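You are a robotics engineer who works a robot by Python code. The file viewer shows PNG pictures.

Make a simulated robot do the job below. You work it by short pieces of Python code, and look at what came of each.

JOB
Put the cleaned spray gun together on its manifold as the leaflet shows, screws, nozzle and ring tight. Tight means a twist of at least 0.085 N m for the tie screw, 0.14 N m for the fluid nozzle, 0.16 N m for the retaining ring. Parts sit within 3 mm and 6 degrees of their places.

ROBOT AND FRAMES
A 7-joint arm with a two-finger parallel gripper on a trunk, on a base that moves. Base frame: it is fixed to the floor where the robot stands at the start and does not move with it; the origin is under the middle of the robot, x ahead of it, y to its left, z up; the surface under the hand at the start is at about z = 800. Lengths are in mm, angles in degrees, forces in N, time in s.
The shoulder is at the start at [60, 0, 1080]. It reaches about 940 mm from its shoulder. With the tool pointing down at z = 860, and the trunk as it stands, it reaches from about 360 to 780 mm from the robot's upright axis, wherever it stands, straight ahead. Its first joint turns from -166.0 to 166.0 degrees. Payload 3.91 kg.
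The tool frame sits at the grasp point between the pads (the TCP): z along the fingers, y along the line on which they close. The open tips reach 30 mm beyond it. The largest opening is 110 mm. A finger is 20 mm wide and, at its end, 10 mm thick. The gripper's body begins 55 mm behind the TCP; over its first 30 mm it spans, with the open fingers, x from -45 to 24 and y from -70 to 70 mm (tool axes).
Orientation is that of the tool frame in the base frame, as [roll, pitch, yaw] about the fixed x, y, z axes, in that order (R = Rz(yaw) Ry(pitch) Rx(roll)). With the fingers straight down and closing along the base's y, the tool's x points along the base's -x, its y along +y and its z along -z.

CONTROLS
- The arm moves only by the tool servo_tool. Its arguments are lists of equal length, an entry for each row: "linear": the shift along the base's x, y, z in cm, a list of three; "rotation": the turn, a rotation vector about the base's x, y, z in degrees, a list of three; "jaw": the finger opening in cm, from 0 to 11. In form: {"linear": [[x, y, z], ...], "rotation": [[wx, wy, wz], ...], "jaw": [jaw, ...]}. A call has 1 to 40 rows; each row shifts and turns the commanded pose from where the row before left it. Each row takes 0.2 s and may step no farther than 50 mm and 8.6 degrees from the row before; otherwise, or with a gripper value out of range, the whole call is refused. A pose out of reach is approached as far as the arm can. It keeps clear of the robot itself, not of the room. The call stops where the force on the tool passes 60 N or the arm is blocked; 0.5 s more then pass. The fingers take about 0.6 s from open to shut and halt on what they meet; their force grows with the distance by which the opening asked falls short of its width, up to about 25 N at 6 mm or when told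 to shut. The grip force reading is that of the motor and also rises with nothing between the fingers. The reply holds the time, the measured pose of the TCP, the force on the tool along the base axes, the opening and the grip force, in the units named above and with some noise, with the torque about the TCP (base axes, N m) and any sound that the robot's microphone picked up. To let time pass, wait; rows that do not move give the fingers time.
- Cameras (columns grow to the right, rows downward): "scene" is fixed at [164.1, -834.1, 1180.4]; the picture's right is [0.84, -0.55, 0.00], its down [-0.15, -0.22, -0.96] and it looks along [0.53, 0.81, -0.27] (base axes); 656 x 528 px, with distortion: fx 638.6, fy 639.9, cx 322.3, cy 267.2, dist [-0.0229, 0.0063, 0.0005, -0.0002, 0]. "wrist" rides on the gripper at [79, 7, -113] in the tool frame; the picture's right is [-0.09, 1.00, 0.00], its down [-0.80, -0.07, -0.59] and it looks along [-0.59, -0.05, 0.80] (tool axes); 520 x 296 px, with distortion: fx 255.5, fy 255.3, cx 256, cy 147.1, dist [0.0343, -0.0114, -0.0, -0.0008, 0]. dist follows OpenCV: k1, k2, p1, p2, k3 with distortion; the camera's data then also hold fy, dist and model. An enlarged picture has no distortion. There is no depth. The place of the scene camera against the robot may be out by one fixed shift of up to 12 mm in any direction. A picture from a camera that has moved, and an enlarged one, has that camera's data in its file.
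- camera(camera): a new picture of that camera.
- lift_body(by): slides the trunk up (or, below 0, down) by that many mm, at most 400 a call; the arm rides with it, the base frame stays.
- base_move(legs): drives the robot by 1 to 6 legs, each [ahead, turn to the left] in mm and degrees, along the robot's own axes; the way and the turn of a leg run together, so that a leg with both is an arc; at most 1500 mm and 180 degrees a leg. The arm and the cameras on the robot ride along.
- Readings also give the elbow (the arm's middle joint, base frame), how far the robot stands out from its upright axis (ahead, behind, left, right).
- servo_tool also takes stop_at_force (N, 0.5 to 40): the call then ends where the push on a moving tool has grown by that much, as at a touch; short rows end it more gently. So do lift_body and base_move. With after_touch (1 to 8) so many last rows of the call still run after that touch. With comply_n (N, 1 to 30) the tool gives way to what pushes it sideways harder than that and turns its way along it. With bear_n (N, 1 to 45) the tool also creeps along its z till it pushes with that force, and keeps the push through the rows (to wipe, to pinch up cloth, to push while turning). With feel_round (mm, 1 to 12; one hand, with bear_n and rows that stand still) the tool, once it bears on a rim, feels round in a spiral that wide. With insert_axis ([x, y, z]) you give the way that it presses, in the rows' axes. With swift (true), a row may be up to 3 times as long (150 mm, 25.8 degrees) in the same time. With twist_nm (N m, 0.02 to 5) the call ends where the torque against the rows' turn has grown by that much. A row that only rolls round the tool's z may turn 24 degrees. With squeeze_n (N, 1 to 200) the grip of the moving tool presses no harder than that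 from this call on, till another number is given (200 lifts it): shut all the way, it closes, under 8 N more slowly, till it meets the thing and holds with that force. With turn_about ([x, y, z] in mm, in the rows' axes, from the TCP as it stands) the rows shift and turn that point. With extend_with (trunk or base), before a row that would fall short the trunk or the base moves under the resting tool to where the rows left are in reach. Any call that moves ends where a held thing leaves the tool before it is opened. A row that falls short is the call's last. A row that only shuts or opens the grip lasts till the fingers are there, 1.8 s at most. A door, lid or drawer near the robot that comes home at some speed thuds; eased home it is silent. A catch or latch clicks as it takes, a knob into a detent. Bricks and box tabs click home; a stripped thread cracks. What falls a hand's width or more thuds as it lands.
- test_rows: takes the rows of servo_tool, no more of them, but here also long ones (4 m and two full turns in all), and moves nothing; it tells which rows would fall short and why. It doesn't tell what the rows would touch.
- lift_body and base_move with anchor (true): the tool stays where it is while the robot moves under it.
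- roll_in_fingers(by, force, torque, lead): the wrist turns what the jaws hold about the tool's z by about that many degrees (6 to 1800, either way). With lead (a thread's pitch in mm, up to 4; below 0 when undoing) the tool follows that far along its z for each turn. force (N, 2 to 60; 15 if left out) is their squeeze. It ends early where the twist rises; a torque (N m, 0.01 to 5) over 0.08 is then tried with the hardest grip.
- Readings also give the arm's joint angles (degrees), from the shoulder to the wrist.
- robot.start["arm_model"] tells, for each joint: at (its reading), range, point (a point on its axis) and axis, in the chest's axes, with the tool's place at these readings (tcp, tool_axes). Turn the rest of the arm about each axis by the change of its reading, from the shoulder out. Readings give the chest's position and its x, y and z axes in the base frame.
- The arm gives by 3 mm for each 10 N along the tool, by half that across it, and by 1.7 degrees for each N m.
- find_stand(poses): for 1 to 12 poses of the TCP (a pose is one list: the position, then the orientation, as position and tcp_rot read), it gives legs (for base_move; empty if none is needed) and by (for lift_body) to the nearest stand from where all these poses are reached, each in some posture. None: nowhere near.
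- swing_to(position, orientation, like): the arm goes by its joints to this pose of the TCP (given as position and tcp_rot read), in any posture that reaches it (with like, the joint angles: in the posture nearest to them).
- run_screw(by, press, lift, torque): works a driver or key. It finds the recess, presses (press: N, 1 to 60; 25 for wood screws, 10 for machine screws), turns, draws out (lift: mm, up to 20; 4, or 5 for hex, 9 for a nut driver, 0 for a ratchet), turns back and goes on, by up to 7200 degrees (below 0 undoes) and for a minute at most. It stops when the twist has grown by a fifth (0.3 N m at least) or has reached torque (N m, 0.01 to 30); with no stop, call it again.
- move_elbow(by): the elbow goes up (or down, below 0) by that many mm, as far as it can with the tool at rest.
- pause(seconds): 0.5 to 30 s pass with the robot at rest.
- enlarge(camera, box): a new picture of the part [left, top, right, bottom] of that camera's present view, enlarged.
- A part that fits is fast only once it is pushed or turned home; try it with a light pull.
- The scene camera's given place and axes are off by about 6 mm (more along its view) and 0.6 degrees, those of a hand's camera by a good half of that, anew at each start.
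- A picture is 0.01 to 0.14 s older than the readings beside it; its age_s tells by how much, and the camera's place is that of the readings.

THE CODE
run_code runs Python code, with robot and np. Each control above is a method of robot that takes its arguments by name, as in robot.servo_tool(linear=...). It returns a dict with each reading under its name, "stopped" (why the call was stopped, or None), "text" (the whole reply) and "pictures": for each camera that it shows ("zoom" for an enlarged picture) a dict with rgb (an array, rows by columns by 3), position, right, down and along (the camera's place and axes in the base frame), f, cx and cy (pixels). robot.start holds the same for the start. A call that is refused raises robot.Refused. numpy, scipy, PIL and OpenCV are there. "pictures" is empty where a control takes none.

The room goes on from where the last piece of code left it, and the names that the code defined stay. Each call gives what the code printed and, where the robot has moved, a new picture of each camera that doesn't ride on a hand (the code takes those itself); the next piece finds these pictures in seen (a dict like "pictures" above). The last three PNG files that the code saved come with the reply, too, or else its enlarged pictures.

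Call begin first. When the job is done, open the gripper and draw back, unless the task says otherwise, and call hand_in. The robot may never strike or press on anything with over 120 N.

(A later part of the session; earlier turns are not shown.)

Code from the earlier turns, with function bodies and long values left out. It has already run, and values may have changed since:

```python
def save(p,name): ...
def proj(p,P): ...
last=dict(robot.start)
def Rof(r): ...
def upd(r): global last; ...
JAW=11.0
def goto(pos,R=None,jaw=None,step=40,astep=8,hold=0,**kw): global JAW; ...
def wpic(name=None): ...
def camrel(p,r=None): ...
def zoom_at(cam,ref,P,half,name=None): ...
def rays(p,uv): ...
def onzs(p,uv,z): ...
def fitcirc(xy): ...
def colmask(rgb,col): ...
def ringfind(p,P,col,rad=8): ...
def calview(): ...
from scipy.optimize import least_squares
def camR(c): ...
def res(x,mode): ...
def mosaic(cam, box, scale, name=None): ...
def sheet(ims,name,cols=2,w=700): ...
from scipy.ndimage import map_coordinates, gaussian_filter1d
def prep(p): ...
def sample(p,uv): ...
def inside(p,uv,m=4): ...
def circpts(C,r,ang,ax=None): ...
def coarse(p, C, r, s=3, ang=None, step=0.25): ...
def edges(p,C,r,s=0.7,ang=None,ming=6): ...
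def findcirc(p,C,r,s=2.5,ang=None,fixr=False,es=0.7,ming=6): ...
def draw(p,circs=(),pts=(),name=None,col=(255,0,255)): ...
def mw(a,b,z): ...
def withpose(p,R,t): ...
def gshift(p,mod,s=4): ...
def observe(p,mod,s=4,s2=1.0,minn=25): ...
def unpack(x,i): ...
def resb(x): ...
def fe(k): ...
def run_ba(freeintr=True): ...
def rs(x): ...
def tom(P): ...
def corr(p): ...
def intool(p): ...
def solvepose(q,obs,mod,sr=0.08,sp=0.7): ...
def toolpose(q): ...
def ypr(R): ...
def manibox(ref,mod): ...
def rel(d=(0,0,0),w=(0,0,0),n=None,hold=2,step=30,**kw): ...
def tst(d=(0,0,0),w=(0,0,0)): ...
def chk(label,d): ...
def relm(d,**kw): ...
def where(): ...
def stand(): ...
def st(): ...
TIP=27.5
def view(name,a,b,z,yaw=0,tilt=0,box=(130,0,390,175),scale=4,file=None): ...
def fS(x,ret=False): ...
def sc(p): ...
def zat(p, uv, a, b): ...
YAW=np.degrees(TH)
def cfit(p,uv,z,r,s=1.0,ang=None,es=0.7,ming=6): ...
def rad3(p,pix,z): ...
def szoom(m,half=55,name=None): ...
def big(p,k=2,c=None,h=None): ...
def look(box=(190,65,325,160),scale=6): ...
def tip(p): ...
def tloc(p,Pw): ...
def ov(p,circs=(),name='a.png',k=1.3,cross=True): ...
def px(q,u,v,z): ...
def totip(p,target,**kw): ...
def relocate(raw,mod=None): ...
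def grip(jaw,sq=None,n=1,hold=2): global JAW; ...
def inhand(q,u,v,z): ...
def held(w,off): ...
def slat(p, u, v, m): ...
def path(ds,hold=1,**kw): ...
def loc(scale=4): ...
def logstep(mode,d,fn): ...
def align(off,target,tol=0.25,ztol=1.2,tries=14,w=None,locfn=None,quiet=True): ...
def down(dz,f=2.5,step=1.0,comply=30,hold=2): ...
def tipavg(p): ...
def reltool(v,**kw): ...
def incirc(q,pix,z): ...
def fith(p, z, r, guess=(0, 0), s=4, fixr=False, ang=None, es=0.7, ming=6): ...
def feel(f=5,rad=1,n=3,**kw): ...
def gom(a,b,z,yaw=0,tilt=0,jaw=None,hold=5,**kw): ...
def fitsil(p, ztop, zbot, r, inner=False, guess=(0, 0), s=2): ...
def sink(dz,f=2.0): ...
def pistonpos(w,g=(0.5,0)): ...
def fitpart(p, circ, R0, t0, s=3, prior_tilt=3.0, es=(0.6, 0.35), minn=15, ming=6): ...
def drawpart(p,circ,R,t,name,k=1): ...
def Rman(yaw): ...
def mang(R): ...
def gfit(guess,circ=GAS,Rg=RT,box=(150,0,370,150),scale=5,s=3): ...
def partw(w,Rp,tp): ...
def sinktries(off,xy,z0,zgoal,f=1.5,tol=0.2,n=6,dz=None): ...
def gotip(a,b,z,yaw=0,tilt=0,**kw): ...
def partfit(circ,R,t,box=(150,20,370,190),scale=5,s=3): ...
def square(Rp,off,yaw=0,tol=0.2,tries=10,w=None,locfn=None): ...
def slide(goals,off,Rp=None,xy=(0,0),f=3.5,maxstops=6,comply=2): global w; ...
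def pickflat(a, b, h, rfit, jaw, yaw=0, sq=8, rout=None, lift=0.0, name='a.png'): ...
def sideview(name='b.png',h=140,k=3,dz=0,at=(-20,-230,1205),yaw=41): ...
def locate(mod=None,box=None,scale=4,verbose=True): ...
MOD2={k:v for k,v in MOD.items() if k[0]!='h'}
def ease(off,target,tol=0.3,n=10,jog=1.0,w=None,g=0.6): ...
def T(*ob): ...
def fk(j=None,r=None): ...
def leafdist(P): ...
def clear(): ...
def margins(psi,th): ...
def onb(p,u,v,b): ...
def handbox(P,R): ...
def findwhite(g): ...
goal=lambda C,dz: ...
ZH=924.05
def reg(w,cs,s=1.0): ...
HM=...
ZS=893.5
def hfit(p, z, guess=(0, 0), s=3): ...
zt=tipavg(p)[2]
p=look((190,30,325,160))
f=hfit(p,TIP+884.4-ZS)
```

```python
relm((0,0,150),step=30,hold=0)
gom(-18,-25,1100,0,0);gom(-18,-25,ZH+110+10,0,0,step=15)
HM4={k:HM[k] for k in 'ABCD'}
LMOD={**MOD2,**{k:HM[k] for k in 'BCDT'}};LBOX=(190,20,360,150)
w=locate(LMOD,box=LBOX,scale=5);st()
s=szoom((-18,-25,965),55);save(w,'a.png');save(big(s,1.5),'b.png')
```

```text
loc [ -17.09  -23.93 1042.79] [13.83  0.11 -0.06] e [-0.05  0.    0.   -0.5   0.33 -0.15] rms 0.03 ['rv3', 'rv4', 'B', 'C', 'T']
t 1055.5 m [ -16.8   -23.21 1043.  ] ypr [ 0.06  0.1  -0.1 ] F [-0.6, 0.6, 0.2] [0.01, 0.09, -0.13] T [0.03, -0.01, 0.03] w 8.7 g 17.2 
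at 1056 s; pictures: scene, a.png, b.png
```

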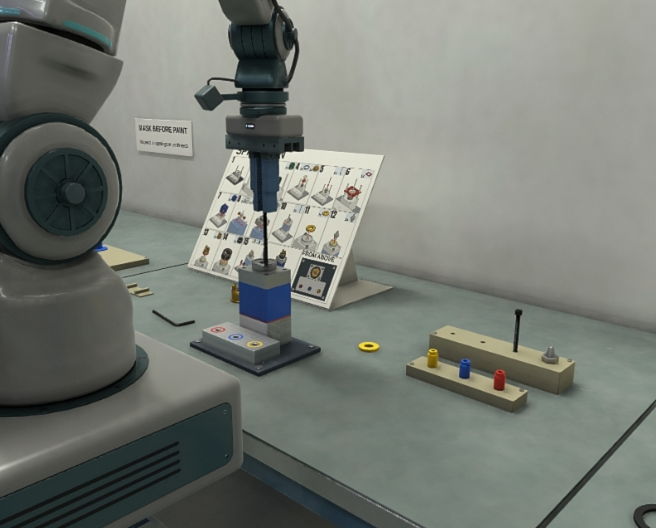

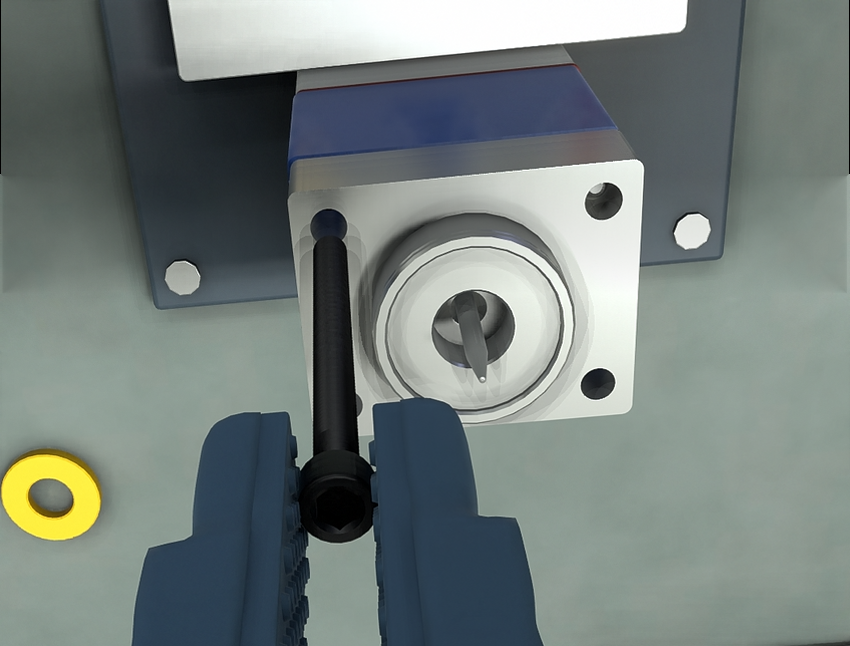

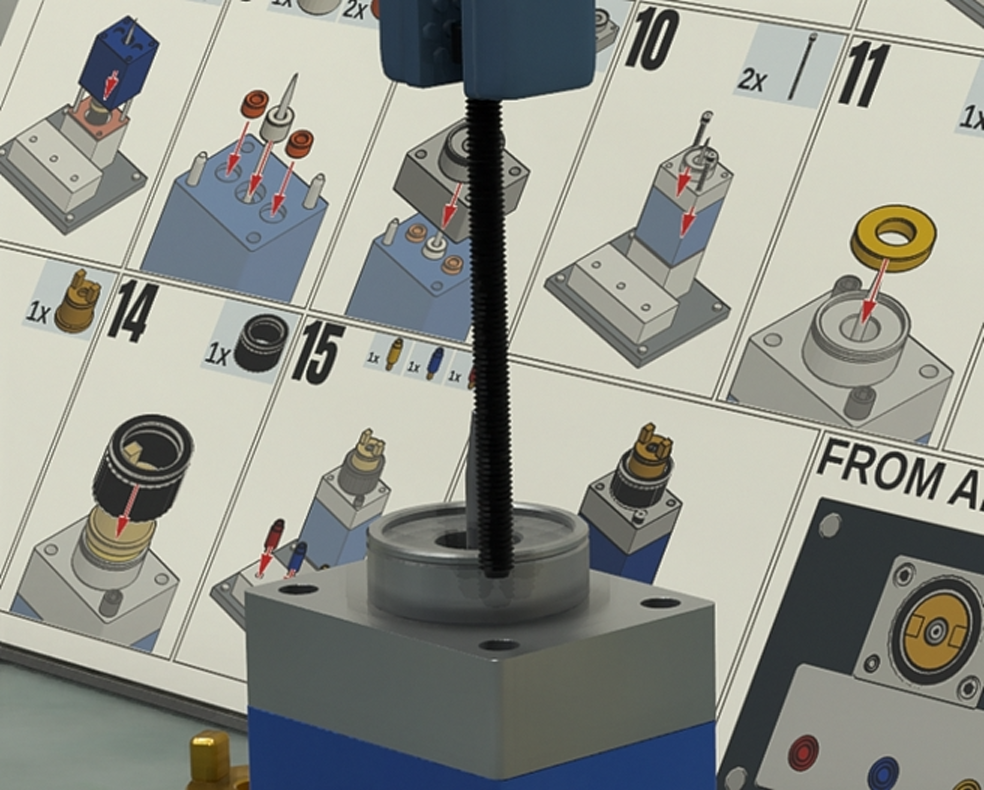

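```python
def scfix(s,mods=('A','C','D'),M=None):
    # shift the scene picture's centre so that the head's holes land where they are known to be
    M=M or HM;ds=[]
    for k in mods:
        c=M[k];C=mw(*c[:3]);uv0=proj(s,C);ang=np.linspace(0,2*np.pi,24,endpoint=False)
        a=proj(s,circpts(C,c[3]-0.6,ang));b=proj(s,circpts(C,c[3]+0.9,ang))
        g=np.arange(-6,6.01,0.25);D=np.stack(np.meshgrid(g,g),-1).reshape(-1,1,2)
        scv=(sample(s,b[None]+D)-sample(s,a[None]+D)).mean((1,2));i=scv.argmax();ds.append(D[i,0])
    ds=np.array(ds);d=np.median(ds,0);q=dict(s);q['cx']=s['cx']+d[0];q['cy']=s['cy']+d[1];return q,ds
def midrays(p,P0,P1,r,ts,s=2.2,dark=True):
    # rays through the middle of a dark rod from P0 to P1
    out=[];ax=(P1-P0)/np.linalg.norm(P1-P0)
    for t in ts:
        C=P0+(P1-P0)*t;n=np.cross(ax,C-p['position']);n/=np.linalg.norm(n)
        xs=np.arange(-r-s,r+s,0.04);al=np.linspace(-1,1,9)
        I=sample(p,proj(p,C+xs[:,None,None]*n+al[None,:,None]*ax)).mean((1,2))
        g=gaussian_filter1d(np.log(I+25),3,order=1,mode='nearest');m=len(xs)//2
        l=g[:m].argmin();h=m+g[m:].argmax()
        if abs(xs[h]-xs[l]-2*r)<0.8: out.append((C+n*(xs[l]+xs[h])/2,xs[h]-xs[l],t))
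    return out
def rodfit(w,s,z0,z1,tw,ts,r=2.9,head=None):
    P,R=toolpose(w);x=np.zeros(4)
    for it in range(2):
        P0=P+R.apply([x[0],x[1],z0]);P1=P+R.apply([x[2],x[3],z1])
        A=midrays(w,P0,P1,r,tw);B=midrays(s,P0,P1,r,ts)
        def f(x):
            P0=P+R.apply([x[0],x[1],z0]);P1=P+R.apply([x[2],x[3],z1]);o=[]
            for p,L in((w,A),(s,B)):
                n=np.cross(P1-P0,P0-p['position']);n/=np.linalg.norm(n)
                o+=[(q[0]-P0)@n for q in L]
            return np.array(o)
        so=least_squares(f,x,loss='cauchy',f_scale=0.08);x=so.x
    print('rod',x,len(A),len(B),'sd %.2f'%so.fun.std(),'widths',np.median([a[1] for a in A]),np.median([a[1] for a in B]))
    return x
s2,ds=scfix(s);print(ds)
x=rodfit(w,s2,19,109,np.linspace(.2,.95,16),np.linspace(.15,.72,16))
P,R=toolpose(w);print('tip',tom(P+R.apply([x[2],x[3],109])))
tp=tom(P+R.apply([x[2],x[3],109]));q=big(s2,4,tp,90);ov(q,[(*tp,2.4),HM['A']],'b.png',k=1)
q=big(w,4,tp,70);ov(q,[(*tp,2.4),HM['A']],'a.png',k=1)
```

```text
[[1.   1.5 ]
 [1.   1.25]
 [1.   1.25]]
rod [ 0.95  0.11  1.23 -0.61] 16 9 sd 0.12 widths 5.760000000000005 5.0400000000000045
tip [-18.11 -24.65 933.79]
at 1056 s; pictures: b.png, a.png
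```

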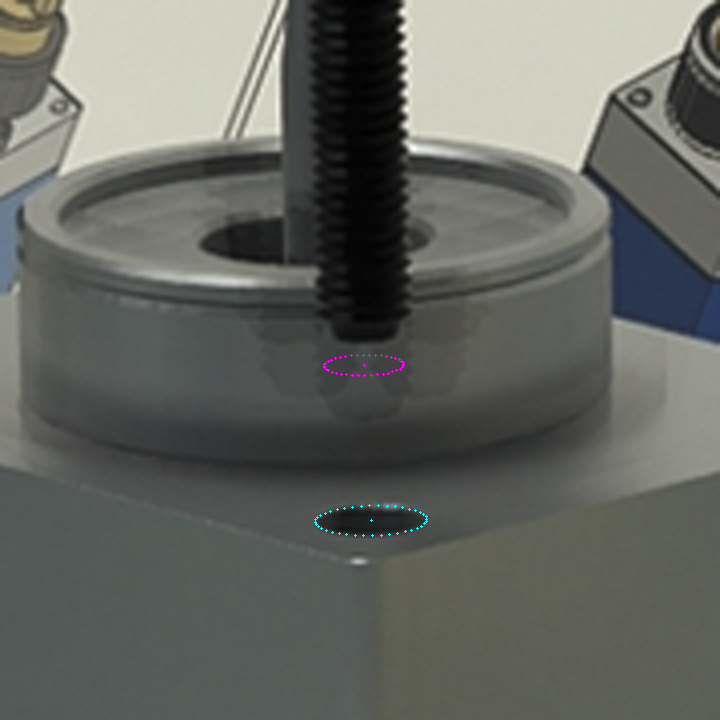

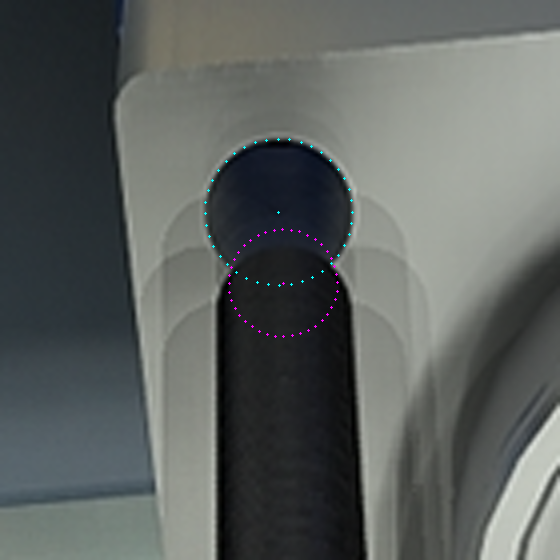

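```python
off=np.array([x[2],x[3],107.1])
LMOD={**MOD2,**{k:HM[k] for k in 'BCT'}};LBOX=(215,30,345,135)
w=align(off,(-17.98,-24.85,ZH+2),tol=0.25,ztol=0.9,tries=25)
tp=held(w,off);s=scfix(szoom(tp,55),mods=('C','D'))[0];ov(big(s,4,tp,70),[(*tp,2.4),HM['A']],'b.png',k=1)
r=sink(8,1.5);w=loc();print(held(w,off));st();save(w,'a.png')
```

```text
aligned after 14 err [ 0.16  0.14 -0.64] feat 5
[-17.73 -24.51 918.61]
t 1069.3 m [ -16.14  -23.88 1026.  ] ypr [ 0.06  0.1  -0.  ] F [-0.1, 0.4, 0.4]  T [0.01, -0.03, -0.02] w 8.7 g 17.0
at 1069 s; pictures: scene, b.png, a.png
```

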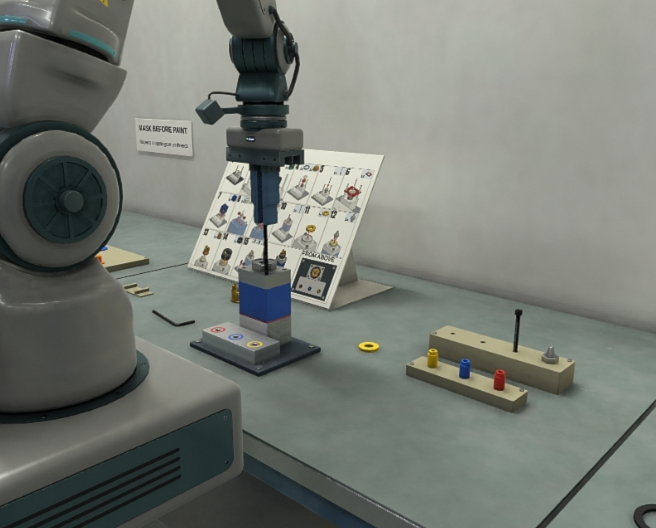

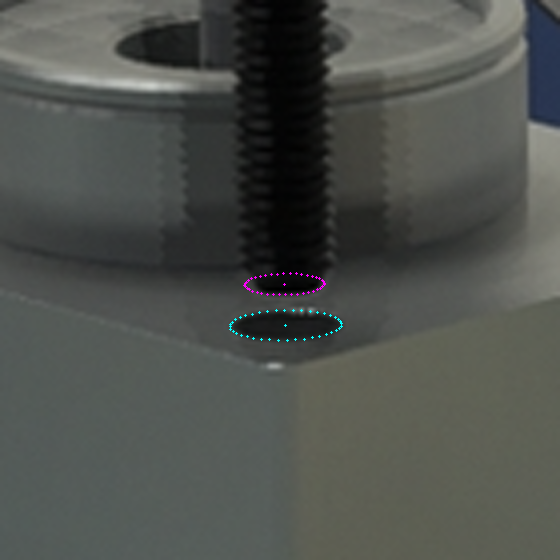

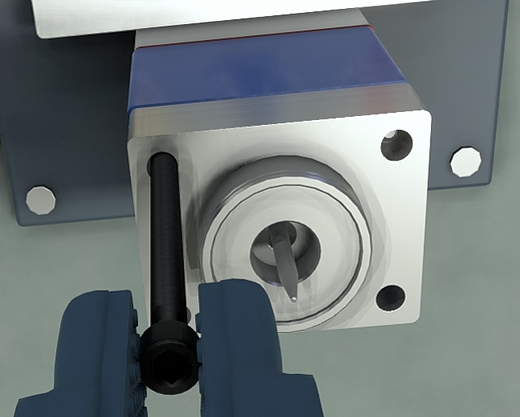

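```python
sink(5,1.5)
P,R=toolpose(w);rel((0,0,0),(0,0,54.3),hold=3,turn_about=[float(v) for v in R.apply(off)],stop_at_force=4);st()
LMOD={**MOD2,**{k:HM[k] for k in 'BCDT'}};LBOX=(170,40,350,175)
w=loc();offh=np.array([x[0],x[1],19]);print(held(w,off),held(w,offh),list(w['obs']))
save(w,'a.png')
```

```text
t 1072.3 m [ -16.02  -22.98 1021.  ] ypr [54.36  0.1  -0.1 ] F [0.4, -0.1, -0.5] [-0.29, 0.3, 0.19] T [0.01, 0.01, -0.04] w 8.7 g 17.1 
[-16.9  -25.38 913.19] [ -17.63  -24.61 1001.29] ['ro', 'ri', 'rv2', 'B', 'C', 'D']
at 1072 s; pictures: scene, a.png
```

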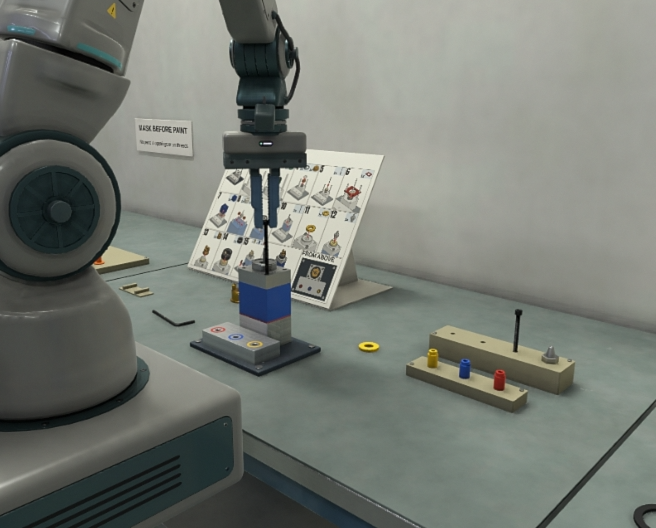

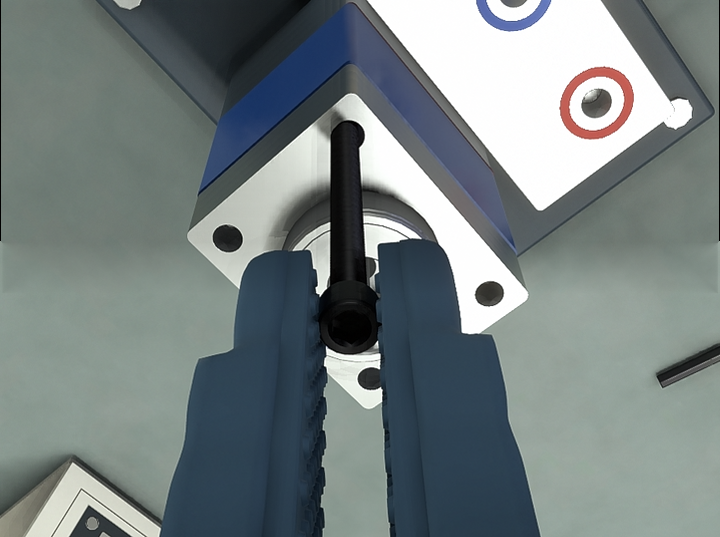

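```python
def feed(goals,xy,f=2.5,offh=None,maxstops=3):
    global w
    stops=0
    for goal in goals:
        while True:
            m=held(w,offh);z=held(w,off)[2];dz=z-goal
            if dz<1.0: break
            n=int(np.ceil(dz/1.5));e=(np.array(xy)-m[:2])*0.8
            r=path([(e[0],e[1],-dz/n)]+[(0,0,-dz/n)]*(n-1),hold=2,stop_at_force=f);w=loc()
            print(held(w,offh),'tip z %.2f'%held(w,off)[2],last['mean force'],len(w['obs']))
            if not r['stopped']: break
            stops+=1
            if stops>=maxstops or z-held(w,off)[2]<0.7: return False
    return True
ok=feed([906,900,888,876,864,857],(-18.15,-25.0),offh=offh);print(ok);st();save(w,'a.png')
```

```text
[-19.23 -24.88 994.4 ] tip z 906.30 [0.29, 0.26, -0.29] 9
[-18.06 -24.82 988.5 ] tip z 900.40 [0.3, 0.05, -0.08] 9
[-17.99 -24.78 974.5 ] tip z 886.41 [-0.33, -0.03, -0.45] 9
[-17.43 -24.94 965.49] tip z 877.40 [0.2, -0.11, 0.1] 8
[-17.92 -26.09 952.12] tip z 864.02 [-0.01, 0.33, -0.09] 9
[-17.75 -24.07 944.21] tip z 856.11 [0.31, 0.05, -0.34] 8
True
t 1083.9 m [-17.35 -23.79 963.1 ] ypr [54.26 -0.   -0.1 ] F [-0.1, -0.7, -0.4] [0.31, 0.05, -0.34] T [-0.01, -0.02, 0.01] w 8.7 g 16.6
at 1084 s; pictures: scene, a.png
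```

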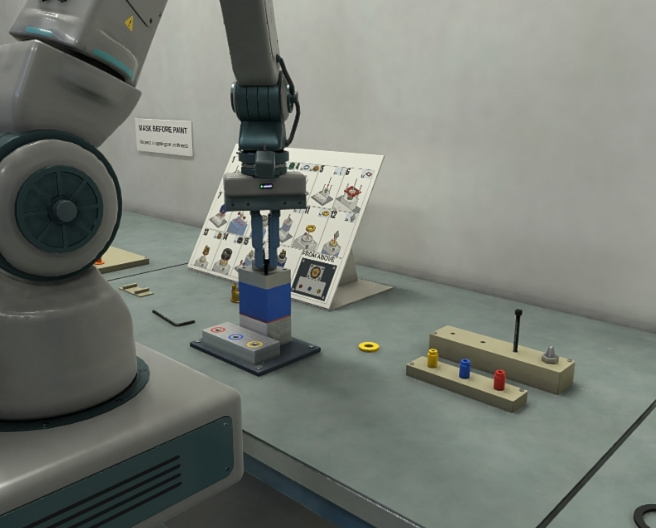

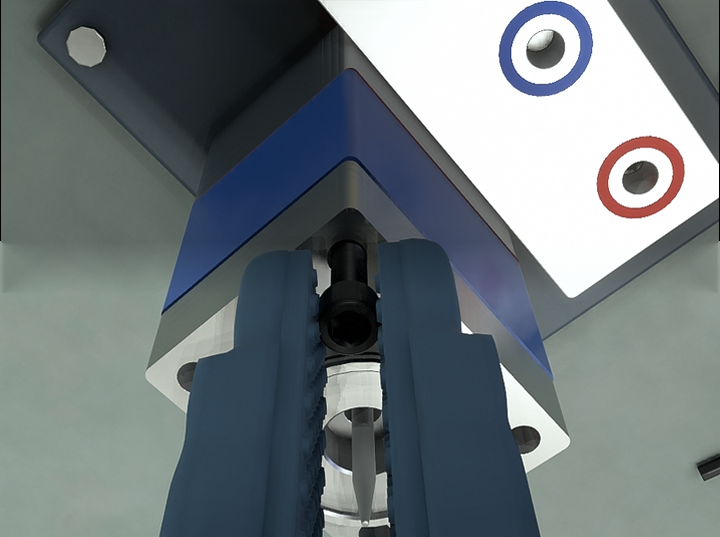

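```python
m=held(w,offh);e=np.array([-18.2,-25.05])-m[:2];path([(e[0],e[1],0)],hold=3);w=loc();print(held(w,offh),last['mean force'])
r=sink(held(w,off)[2]-846.5,2.5);upd(robot.pause(seconds=0.5));w=loc();print(held(w,offh),held(w,off),'finger tip',tip(w));st()
save(big(szoom((-18,-25,935)),3,(-18,-25,935),120),'b.png');save(w,'a.png')
```

```text
[-18.37 -24.65 944.05] [0.06, 0.22, -0.11]
[-18.57 -24.76 935.12] [-17.87 -25.58 847.02] finger tip [-17.9  -24.07 926.62]
t 1086.5 m [-18.16 -22.87 954.4 ] ypr [54.26  0.1  -0.1 ] F [-0.8, -0.1, -0.3] [0.14, 0.01, -0.19] T [0.05, -0.01, -0.02] w 8.7 g 17.2
at 1086 s; pictures: scene, b.png, a.png
```

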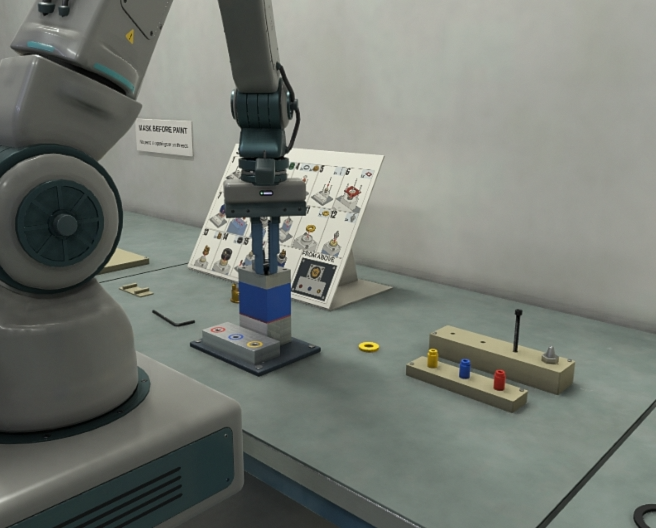

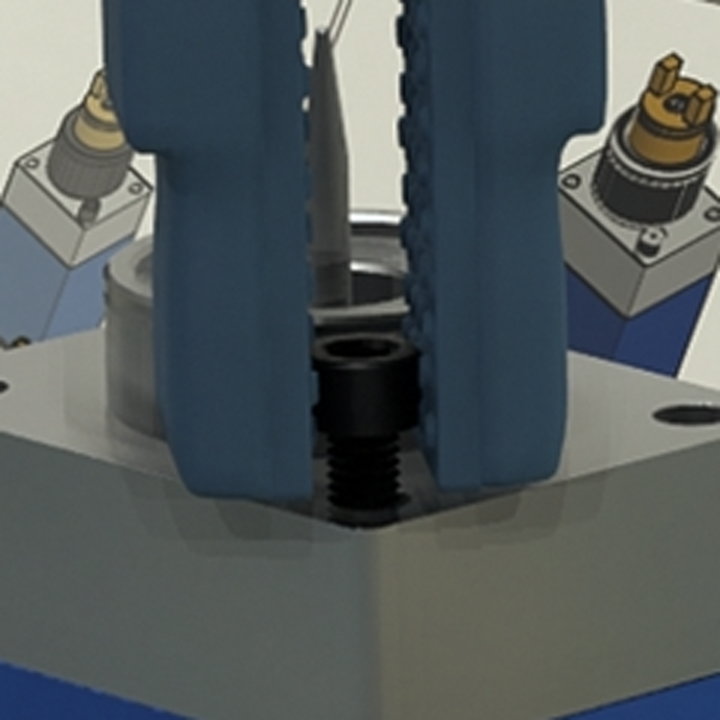

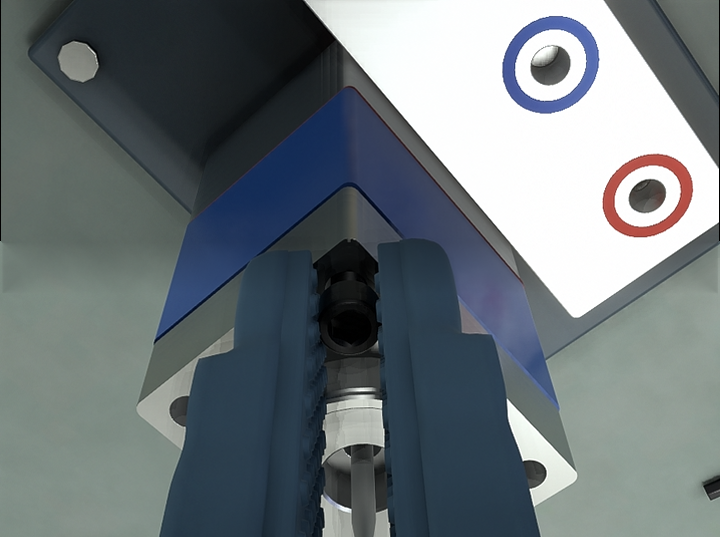

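```python
r=sink(2,2.5);upd(robot.pause(seconds=0.5));w=loc();print(held(w,offh),held(w,off),'finger tip',tip(w));st()
s0=big(szoom((-18,-25,935)),3,(-18,-25,935),120)
grip(1.6,hold=3);w=loc();st()
s1=big(szoom((-18,-25,935)),3,(-18,-25,935),120)
save(np.hstack([s0['rgb'],s1['rgb']]),'b.png');save(look((215,90,300,140)),'a.png')
```

```text
STOPPED the force on the tool changed by as much as was asked; the commanded pose is now
[-18.16 -24.78 933.16] [-17.44 -25.62 845.06] finger tip [-17.48 -24.09 924.66]
t 1088.0 m [-17.23 -23.31 952.2 ] ypr [54.26  0.1  -0.1 ] F [-0.7, -0.3, 0.4] [-0.2, -0.32, 0.04] T [0.01, -0.04, 0.06] w 8.7 g 17.1 
t 1089.2 m [-17.19 -23.11 952.1 ] ypr [54.26  0.1  -0.1 ] F [0.3, 0.3, -0.4] [-0.08, -0.07, 0.1] T [0.02, -0.04, -0.02] w 15.8 g 0.2
at 1089 s; pictures: scene, b.png, a.png
```

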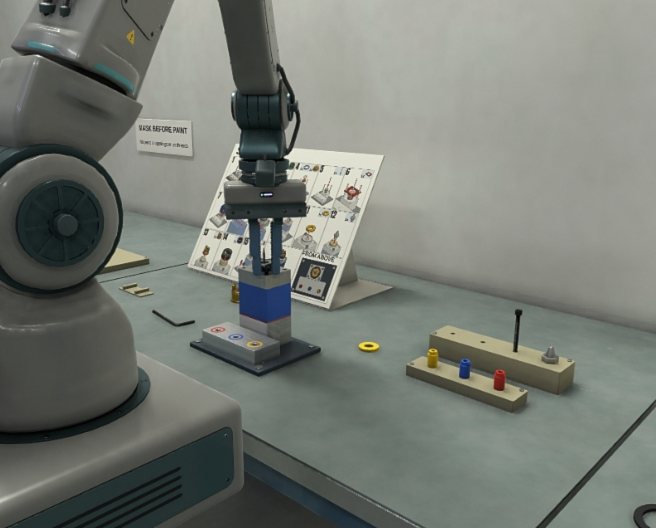

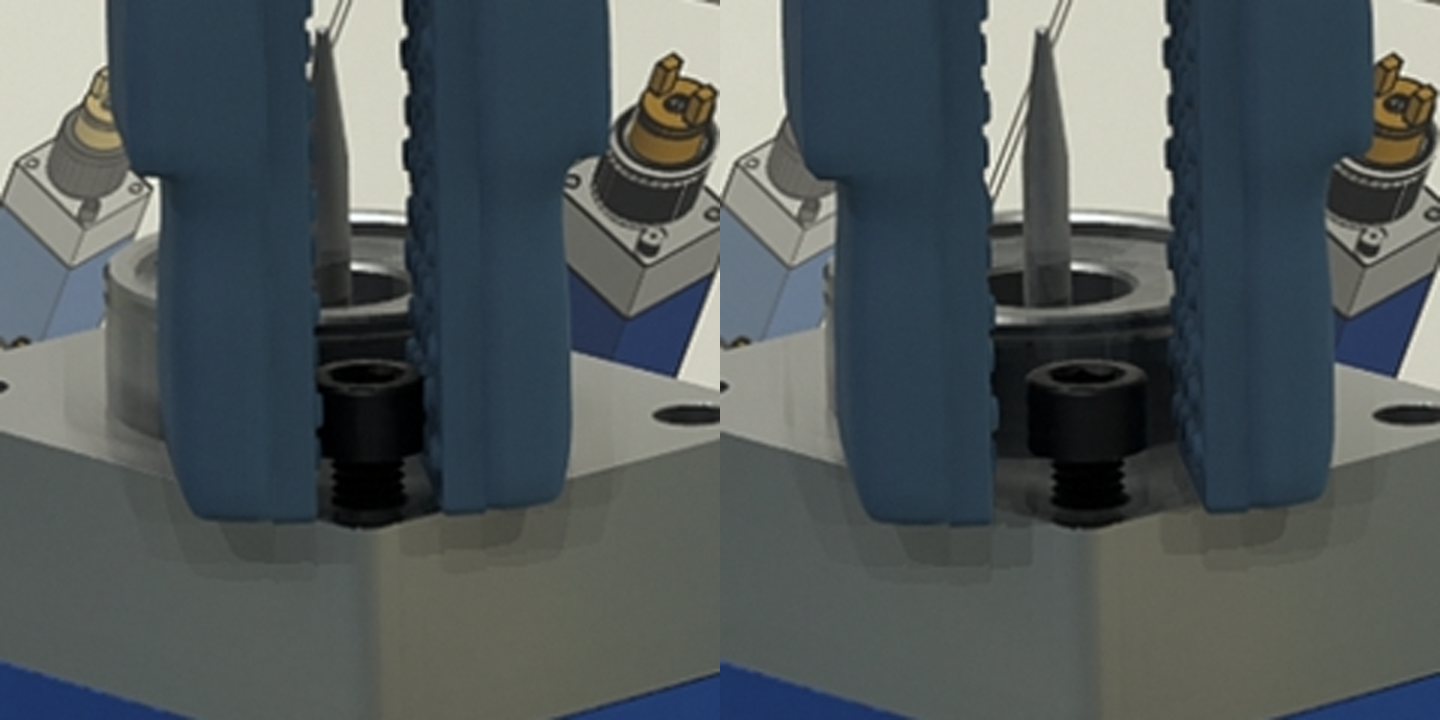

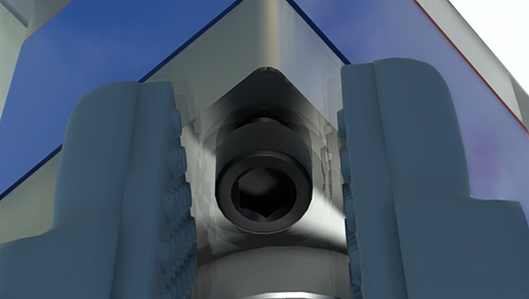

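```python
upd(robot.lift_body(by=25));relm((0,0,50),step=20,hold=0)
gom(169.8,-324.6,1020,0,jaw=3.0,hold=0)
gom(169.8,-324.6,ZS+TIP+20,0,jaw=3.0,step=20);p=look();zt=tipavg(p)[2];f=hfit(p,TIP+zt-ZS,s=5);print(tipavg(p),f)
reltool([f[0]-0.7,f[1],zt-ZS-4],hold=4,step=6);p=look();zt=tipavg(p)[2];f=hfit(p,TIP+zt-ZS);print(tipavg(p),f)
reltool([f[0]-0.7,f[1],zt-(ZS-7.3)],hold=4,step=3,stop_at_force=3);p=look();zt=tipavg(p)[2];f=hfit(p,TIP+zt-ZS);print(tipavg(p),f);st()
save(p,'a.png');save(big(szoom((169.5,-325,895)),3,(169.5,-325,890),140),'b.png')
```

```text
[ 171.74 -323.79  912.03] [ 1.64 -0.8  46.53  4.84 40.    0.02]
[ 169.92 -323.67  897.29] [-0.43 -1.11 31.79  4.87 40.    0.02]
[ 170.63 -325.14  884.79] [ 1.25  0.73 19.29  4.85 40.    0.02]
t 1098.9 m [ 170.9  -324.93  911.9 ] ypr [0.36 0.2  0.3 ] F [-0.1, 0.0, 0.1] [-0.12, 0.12, 0.28] T [0.02, -0.01, -0.01] w 29.7 g 0.0
at 1099 s; pictures: scene, a.png, b.png
```

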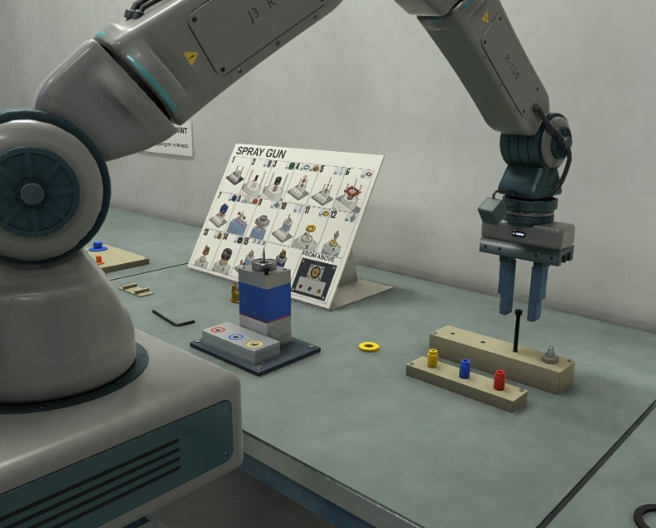

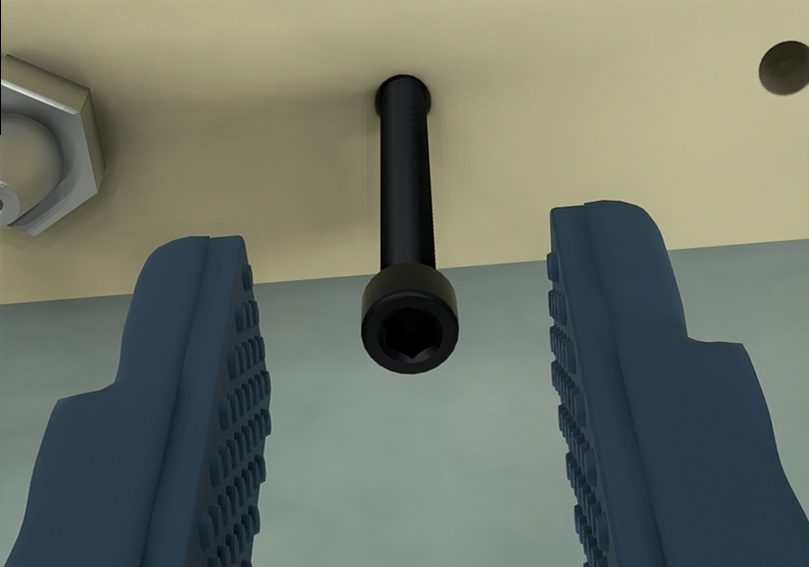

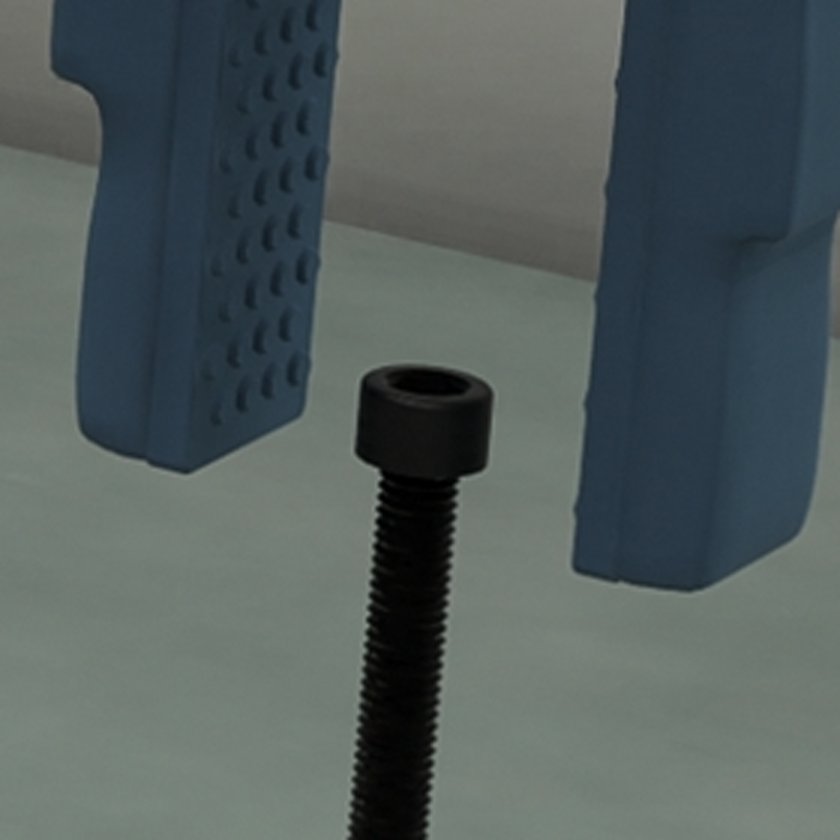

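```python
upd(robot.lift_body(by=1.0));grip(1.6,hold=0);grip(0,sq=15,hold=3);st()
r=path([(0,0,3)]*12,hold=2,stop_at_force=6);st()
assert not r['stopped'] and last['width']>7
relm((0,0,150),step=30,hold=0)
gom(0,-48,1100,0,0,hold=0);gom(0,-48,ZH+110+20,0,0,step=15)
LMOD={**MOD2,**{k:HM[k] for k in 'BCDT'}};LBOX=(220,20,380,150)
w=locate(LMOD,box=LBOX,scale=5);st()
s=szoom((0,-48,968),58);s2,ds=scfix(s,('C','D'));print(ds)
x=rodfit(w,s2,19,108,np.linspace(.2,.95,16),np.linspace(.15,.93,20),r=2.75)
P,R=toolpose(w);tp=tom(P+R.apply([x[2],x[3],108]));print(tp)
q=big(s2,4,tp,70);ov(q,[(*tp,2.4)],'b.png',k=1)
q=big(w,4,tp,70);ov(q,[(*tp,2.4)],'a.png',k=1)
```

```text
t 1101.6 m [ 171.02 -324.86  915.  ] ypr [0.36 0.2  0.3 ] F [0.2, 0.2, 0.3] [-0.04, 0.07, -0.02] T [-0.01, 0.03, 0.0] w 8.5 g 17.1 
t 1104.6 m [ 171.83 -326.6   950.1 ] ypr [0.36 0.2  0.3 ] F [-0.4, -0.2, -1.0] [-0.07, -0.04, 0.38] T [-0.01, 0.0, 0.0] w 8.5 g 17.2 
loc [  -2.05  -50.5  1055.85] [14.06 -0.21  0.03] e [ 0.04  0.   -0.08  0.03  0.47 -1.65] rms 0.03 ['rv3', 'rv4', 'B', 'C', 'D', 'T']
t 1110.4 m [  -2.74  -50.32 1056.  ] ypr [ 0.36 -0.3   0.2 ] F [-0.3, 0.9, -0.4] [0.01, -0.21, -0.15] T [-0.03, 0.0, 0.0] w 8.5 g 17.0 
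[[1.   1.5 ]
 [1.   1.75]]
rod [1.61 0.07 2.19 0.45] 16 20 sd 0.02 widths 5.780000000000005 5.000000000000004
[ -4.64 -50.   947.86]
at 1110 s; pictures: scene, b.png, a.png
```

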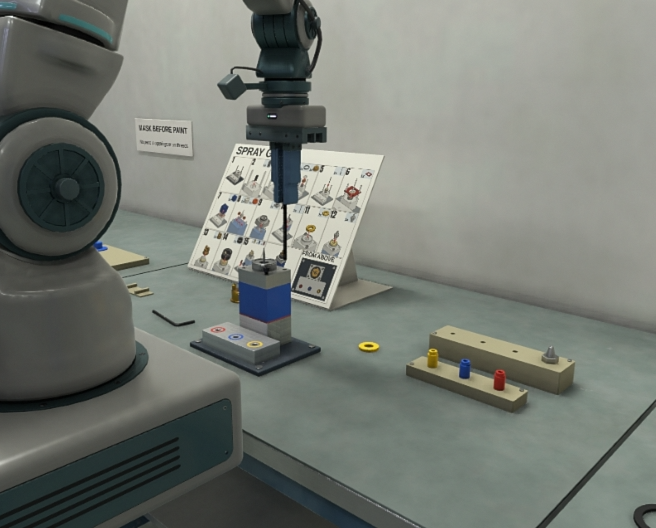

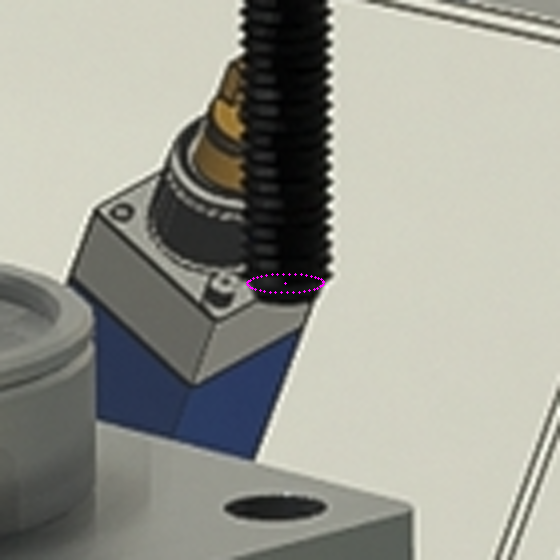

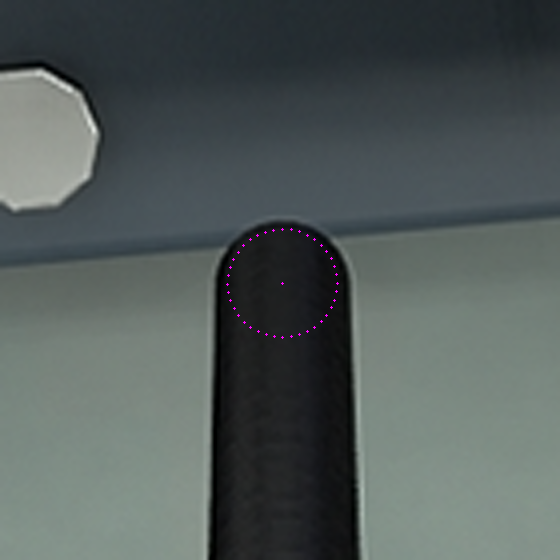

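```python
off=np.array([x[2],x[3],108.7]);offh=np.array([x[0],x[1],19])
relm((0,0,28),step=15,hold=0);gom(20.2,24.7,1084,0,0,step=20,hold=3)
LMOD={**MOD2,**{k:HM[k] for k in 'CDT'}};LBOX=(165,0,300,125)
w=loc();print(held(w,off),list(w['obs']))
e=np.array([17.97,25.15,ZH+7])-held(w,off);relm((e[0],e[1],0),hold=1);relm((0,0,e[2]),step=6,hold=3,stop_at_force=2)
w=align(off,(17.97,25.15,ZH+2),tol=0.25,ztol=0.9,tries=25);print(list(w['obs']))
tp=held(w,off);ov(big(w,4,tp,70),[(*tp,2.4),HM['B']],'b.png',k=1)
r=sink(13,1.5);w=loc();print(held(w,off));st();save(w,'a.png')
```

```text
[ 18.11  22.96 976.95] ['rv3', 'rv4', 'C', 'D', 'T']
aligned after 14 err [-0.2   0.    0.38] feat 5
['rv3', 'rv4', 'C', 'D', 'T']
[ 18.27  25.08 912.65]
t 1130.2 m [  19.55   25.66 1022.2 ] ypr [-0.24  0.3   0.  ] F [0.1, 0.1, 0.2]  T [-0.01, -0.03, 0.01] w 8.5 g 17.2
at 1130 s; pictures: scene, b.png, a.png
```

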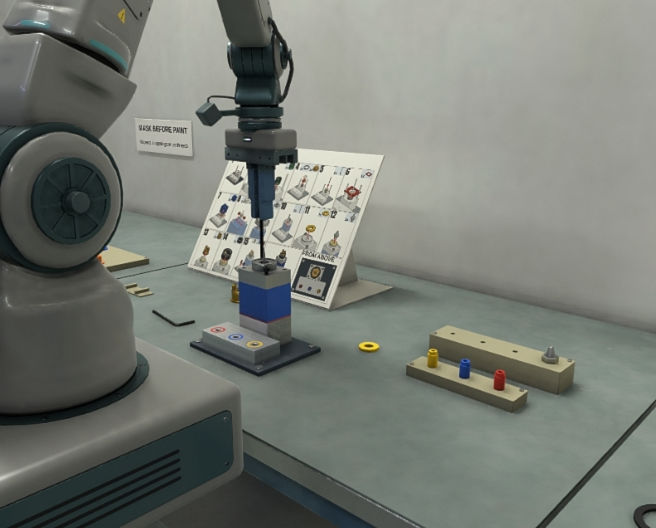

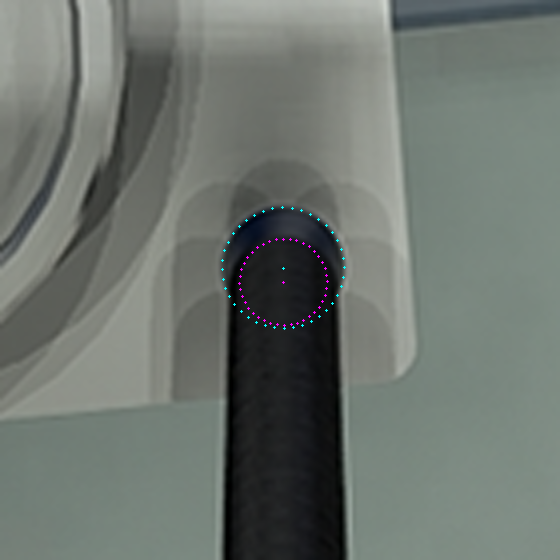

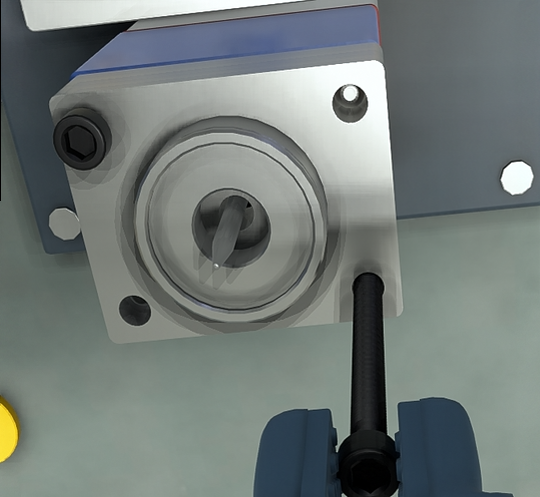

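```python
P,R=toolpose(w);rel((0,0,0),(0,0,54.5),hold=3,turn_about=[float(v) for v in R.apply(offh)],stop_at_force=4);st()
LMOD={**MOD2,**{k:HM[k] for k in 'CDT'}};LBOX=(170,0,350,130)
w=loc();print(held(w,off),held(w,offh),list(w['obs']))
ok=feed([906,900,888,876,864,857],(17.8,25.0),offh=offh);print(ok);st();save(w,'a.png')
```

```text
t 1132.4 m [  20.17   26.95 1022.1 ] ypr [54.16  0.1  -0.3 ] F [0.5, -0.4, -0.2] [-0.03, 0.2, -0.3] T [-0.01, -0.01, 0.01] w 8.5 g 17.3 
[ 18.15  24.67 912.43] [  18.31   25.18 1002.13] ['ro', 'ri', 'rv2', 'rv4', 'C', 'D']
[ 17.69  24.78 996.61] tip z 906.90 [0.19, 0.26, -0.39] 6
[ 18.31  24.35 987.41] tip z 897.71 [0.21, 0.49, -0.58] 5
[ 17.23  24.77 979.98] tip z 890.27 [0.36, -0.04, 0.18] 5
[ 17.88  25.99 966.11] tip z 876.41 [-0.02, 0.16, -0.11] 5
[ 18.32  24.26 952.78] tip z 863.08 [0.23, -0.32, -0.08] 5
[ 17.92  25.52 946.84] tip z 857.14 [-0.01, -0.01, 0.01] 5
True
t 1144.2 m [ 18.69  27.21 967.  ] ypr [54.16 -0.   -0.3 ] F [-0.3, 0.2, -0.8] [-0.01, -0.01, 0.01] T [-0.01, -0.03, 0.02] w 8.5 g 17.1
at 1144 s; pictures: scene, a.png
```

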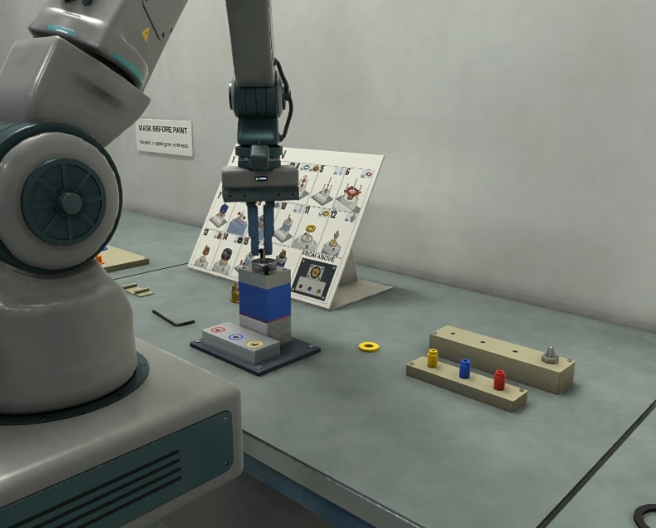

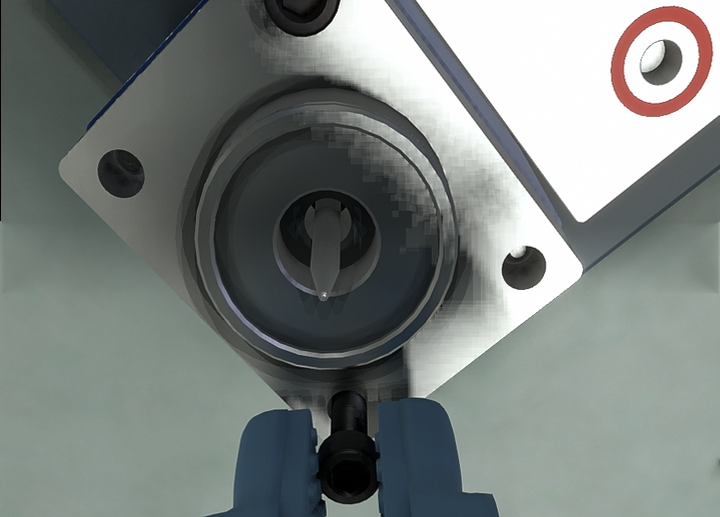

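```python
r=sink(held(w,off)[2]-844.3,2.5);upd(robot.pause(seconds=0.5));w=loc();print(held(w,offh),held(w,off),'finger tip',tip(w));st()
save(look((215,60,300,140)),'a.png')
```

```text
STOPPED the force on the tool changed by as much as was asked; the commanded pose is now
[ 17.98  25.35 934.68] [ 17.9   24.86 844.97] finger tip [ 19.03  26.59 926.18]
t 1146.4 m [ 19.71  27.58 954.  ] ypr [54.16 -0.   -0.3 ] F [-0.1, -0.4, -0.4] [-0.24, -0.33, -0.16] T [0.0, -0.01, -0.04] w 8.5 g 17.3
at 1146 s; pictures: scene, a.png
```

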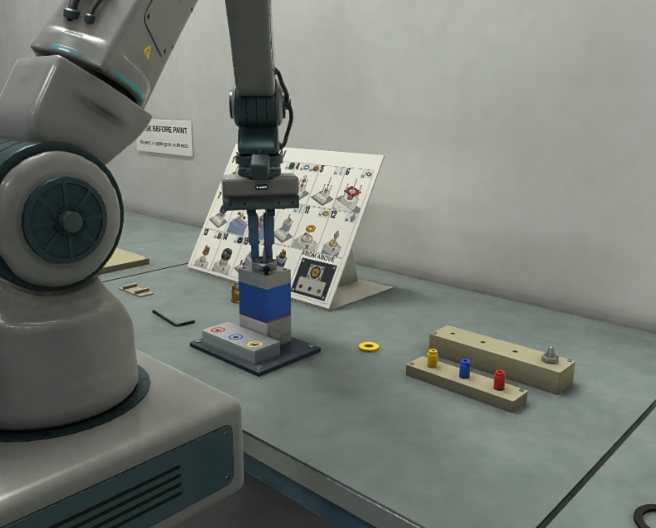

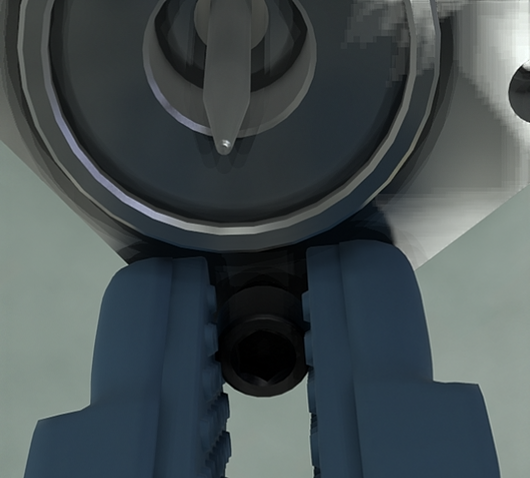

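```python
def curyaw(): return (ypr(Rof(last['tcp_rot']))[0]-YAW+180)%360-180
def turn(ang,x0=0,dz=0,step=8.5,hold=1,**kw):
    n=int(np.ceil(abs(ang)/step));R=Rof(last['tcp_rot'])
    if x0: kw['turn_about']=[float(v) for v in R.apply([x0,0,0])]
    return upd(robot.servo_tool(linear=[[0,0,dz/n/10]]*n+[[0,0,0]]*hold,rotation=[[0,0,ang/n]]*n+[[0,0,0]]*hold,jaw=[JAW]*(n+hold),**kw))
def twist(x0):
    R=Rof(last['tcp_rot']);r=R.apply([x0,0,0])/1000;F=np.array(last.get('mean force',last['force']))
    return last['ft_torque'][2]-np.cross(r,F)[2]
def headz(w,S,z0,ang=None):
    # height of a screw head from where its far rim appears
    d=w['position']-mw(*S,z0);a0=np.arctan2(d[1],d[0])+np.pi;ang=a0+np.radians(np.linspace(-75,75,40))
    o=findcirc(w,mw(*S,z0-0.5),4.86,2.5,ang=ang,fixr=True,ming=3)
    if o is None: return None
    return zat(w,proj(w,o['C']),*S)[0]+0.5
SB=(17.9,25.05);SA=(-18.05,-24.95)
grip(1.7,hold=1)
offs=np.array([4.5,0,TIP]);w=align(offs,(*SB,926.3),tol=0.5,ztol=0.6,tries=6);print('head top',headz(w,SB,935))
turn(28,4.5,stop_at_force=3);w=loc();print(held(w,offs),curyaw());st();save(look((200,50,320,140),5),'a.png')
```

```text
aligned after 2 err [-0.33 -0.28  0.31] feat 5
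head top 934.23
[ 17.31  24.98 925.83] 82.15854095400164
t 1150.4 m [ 17.08  29.87 953.  ] ypr [82.16 -0.1  -0.2 ] F [-0.3, 0.0, 0.2]  T [0.02, -0.02, 0.0] w 16.8 g 0.0
at 1150 s; pictures: scene, a.png
```

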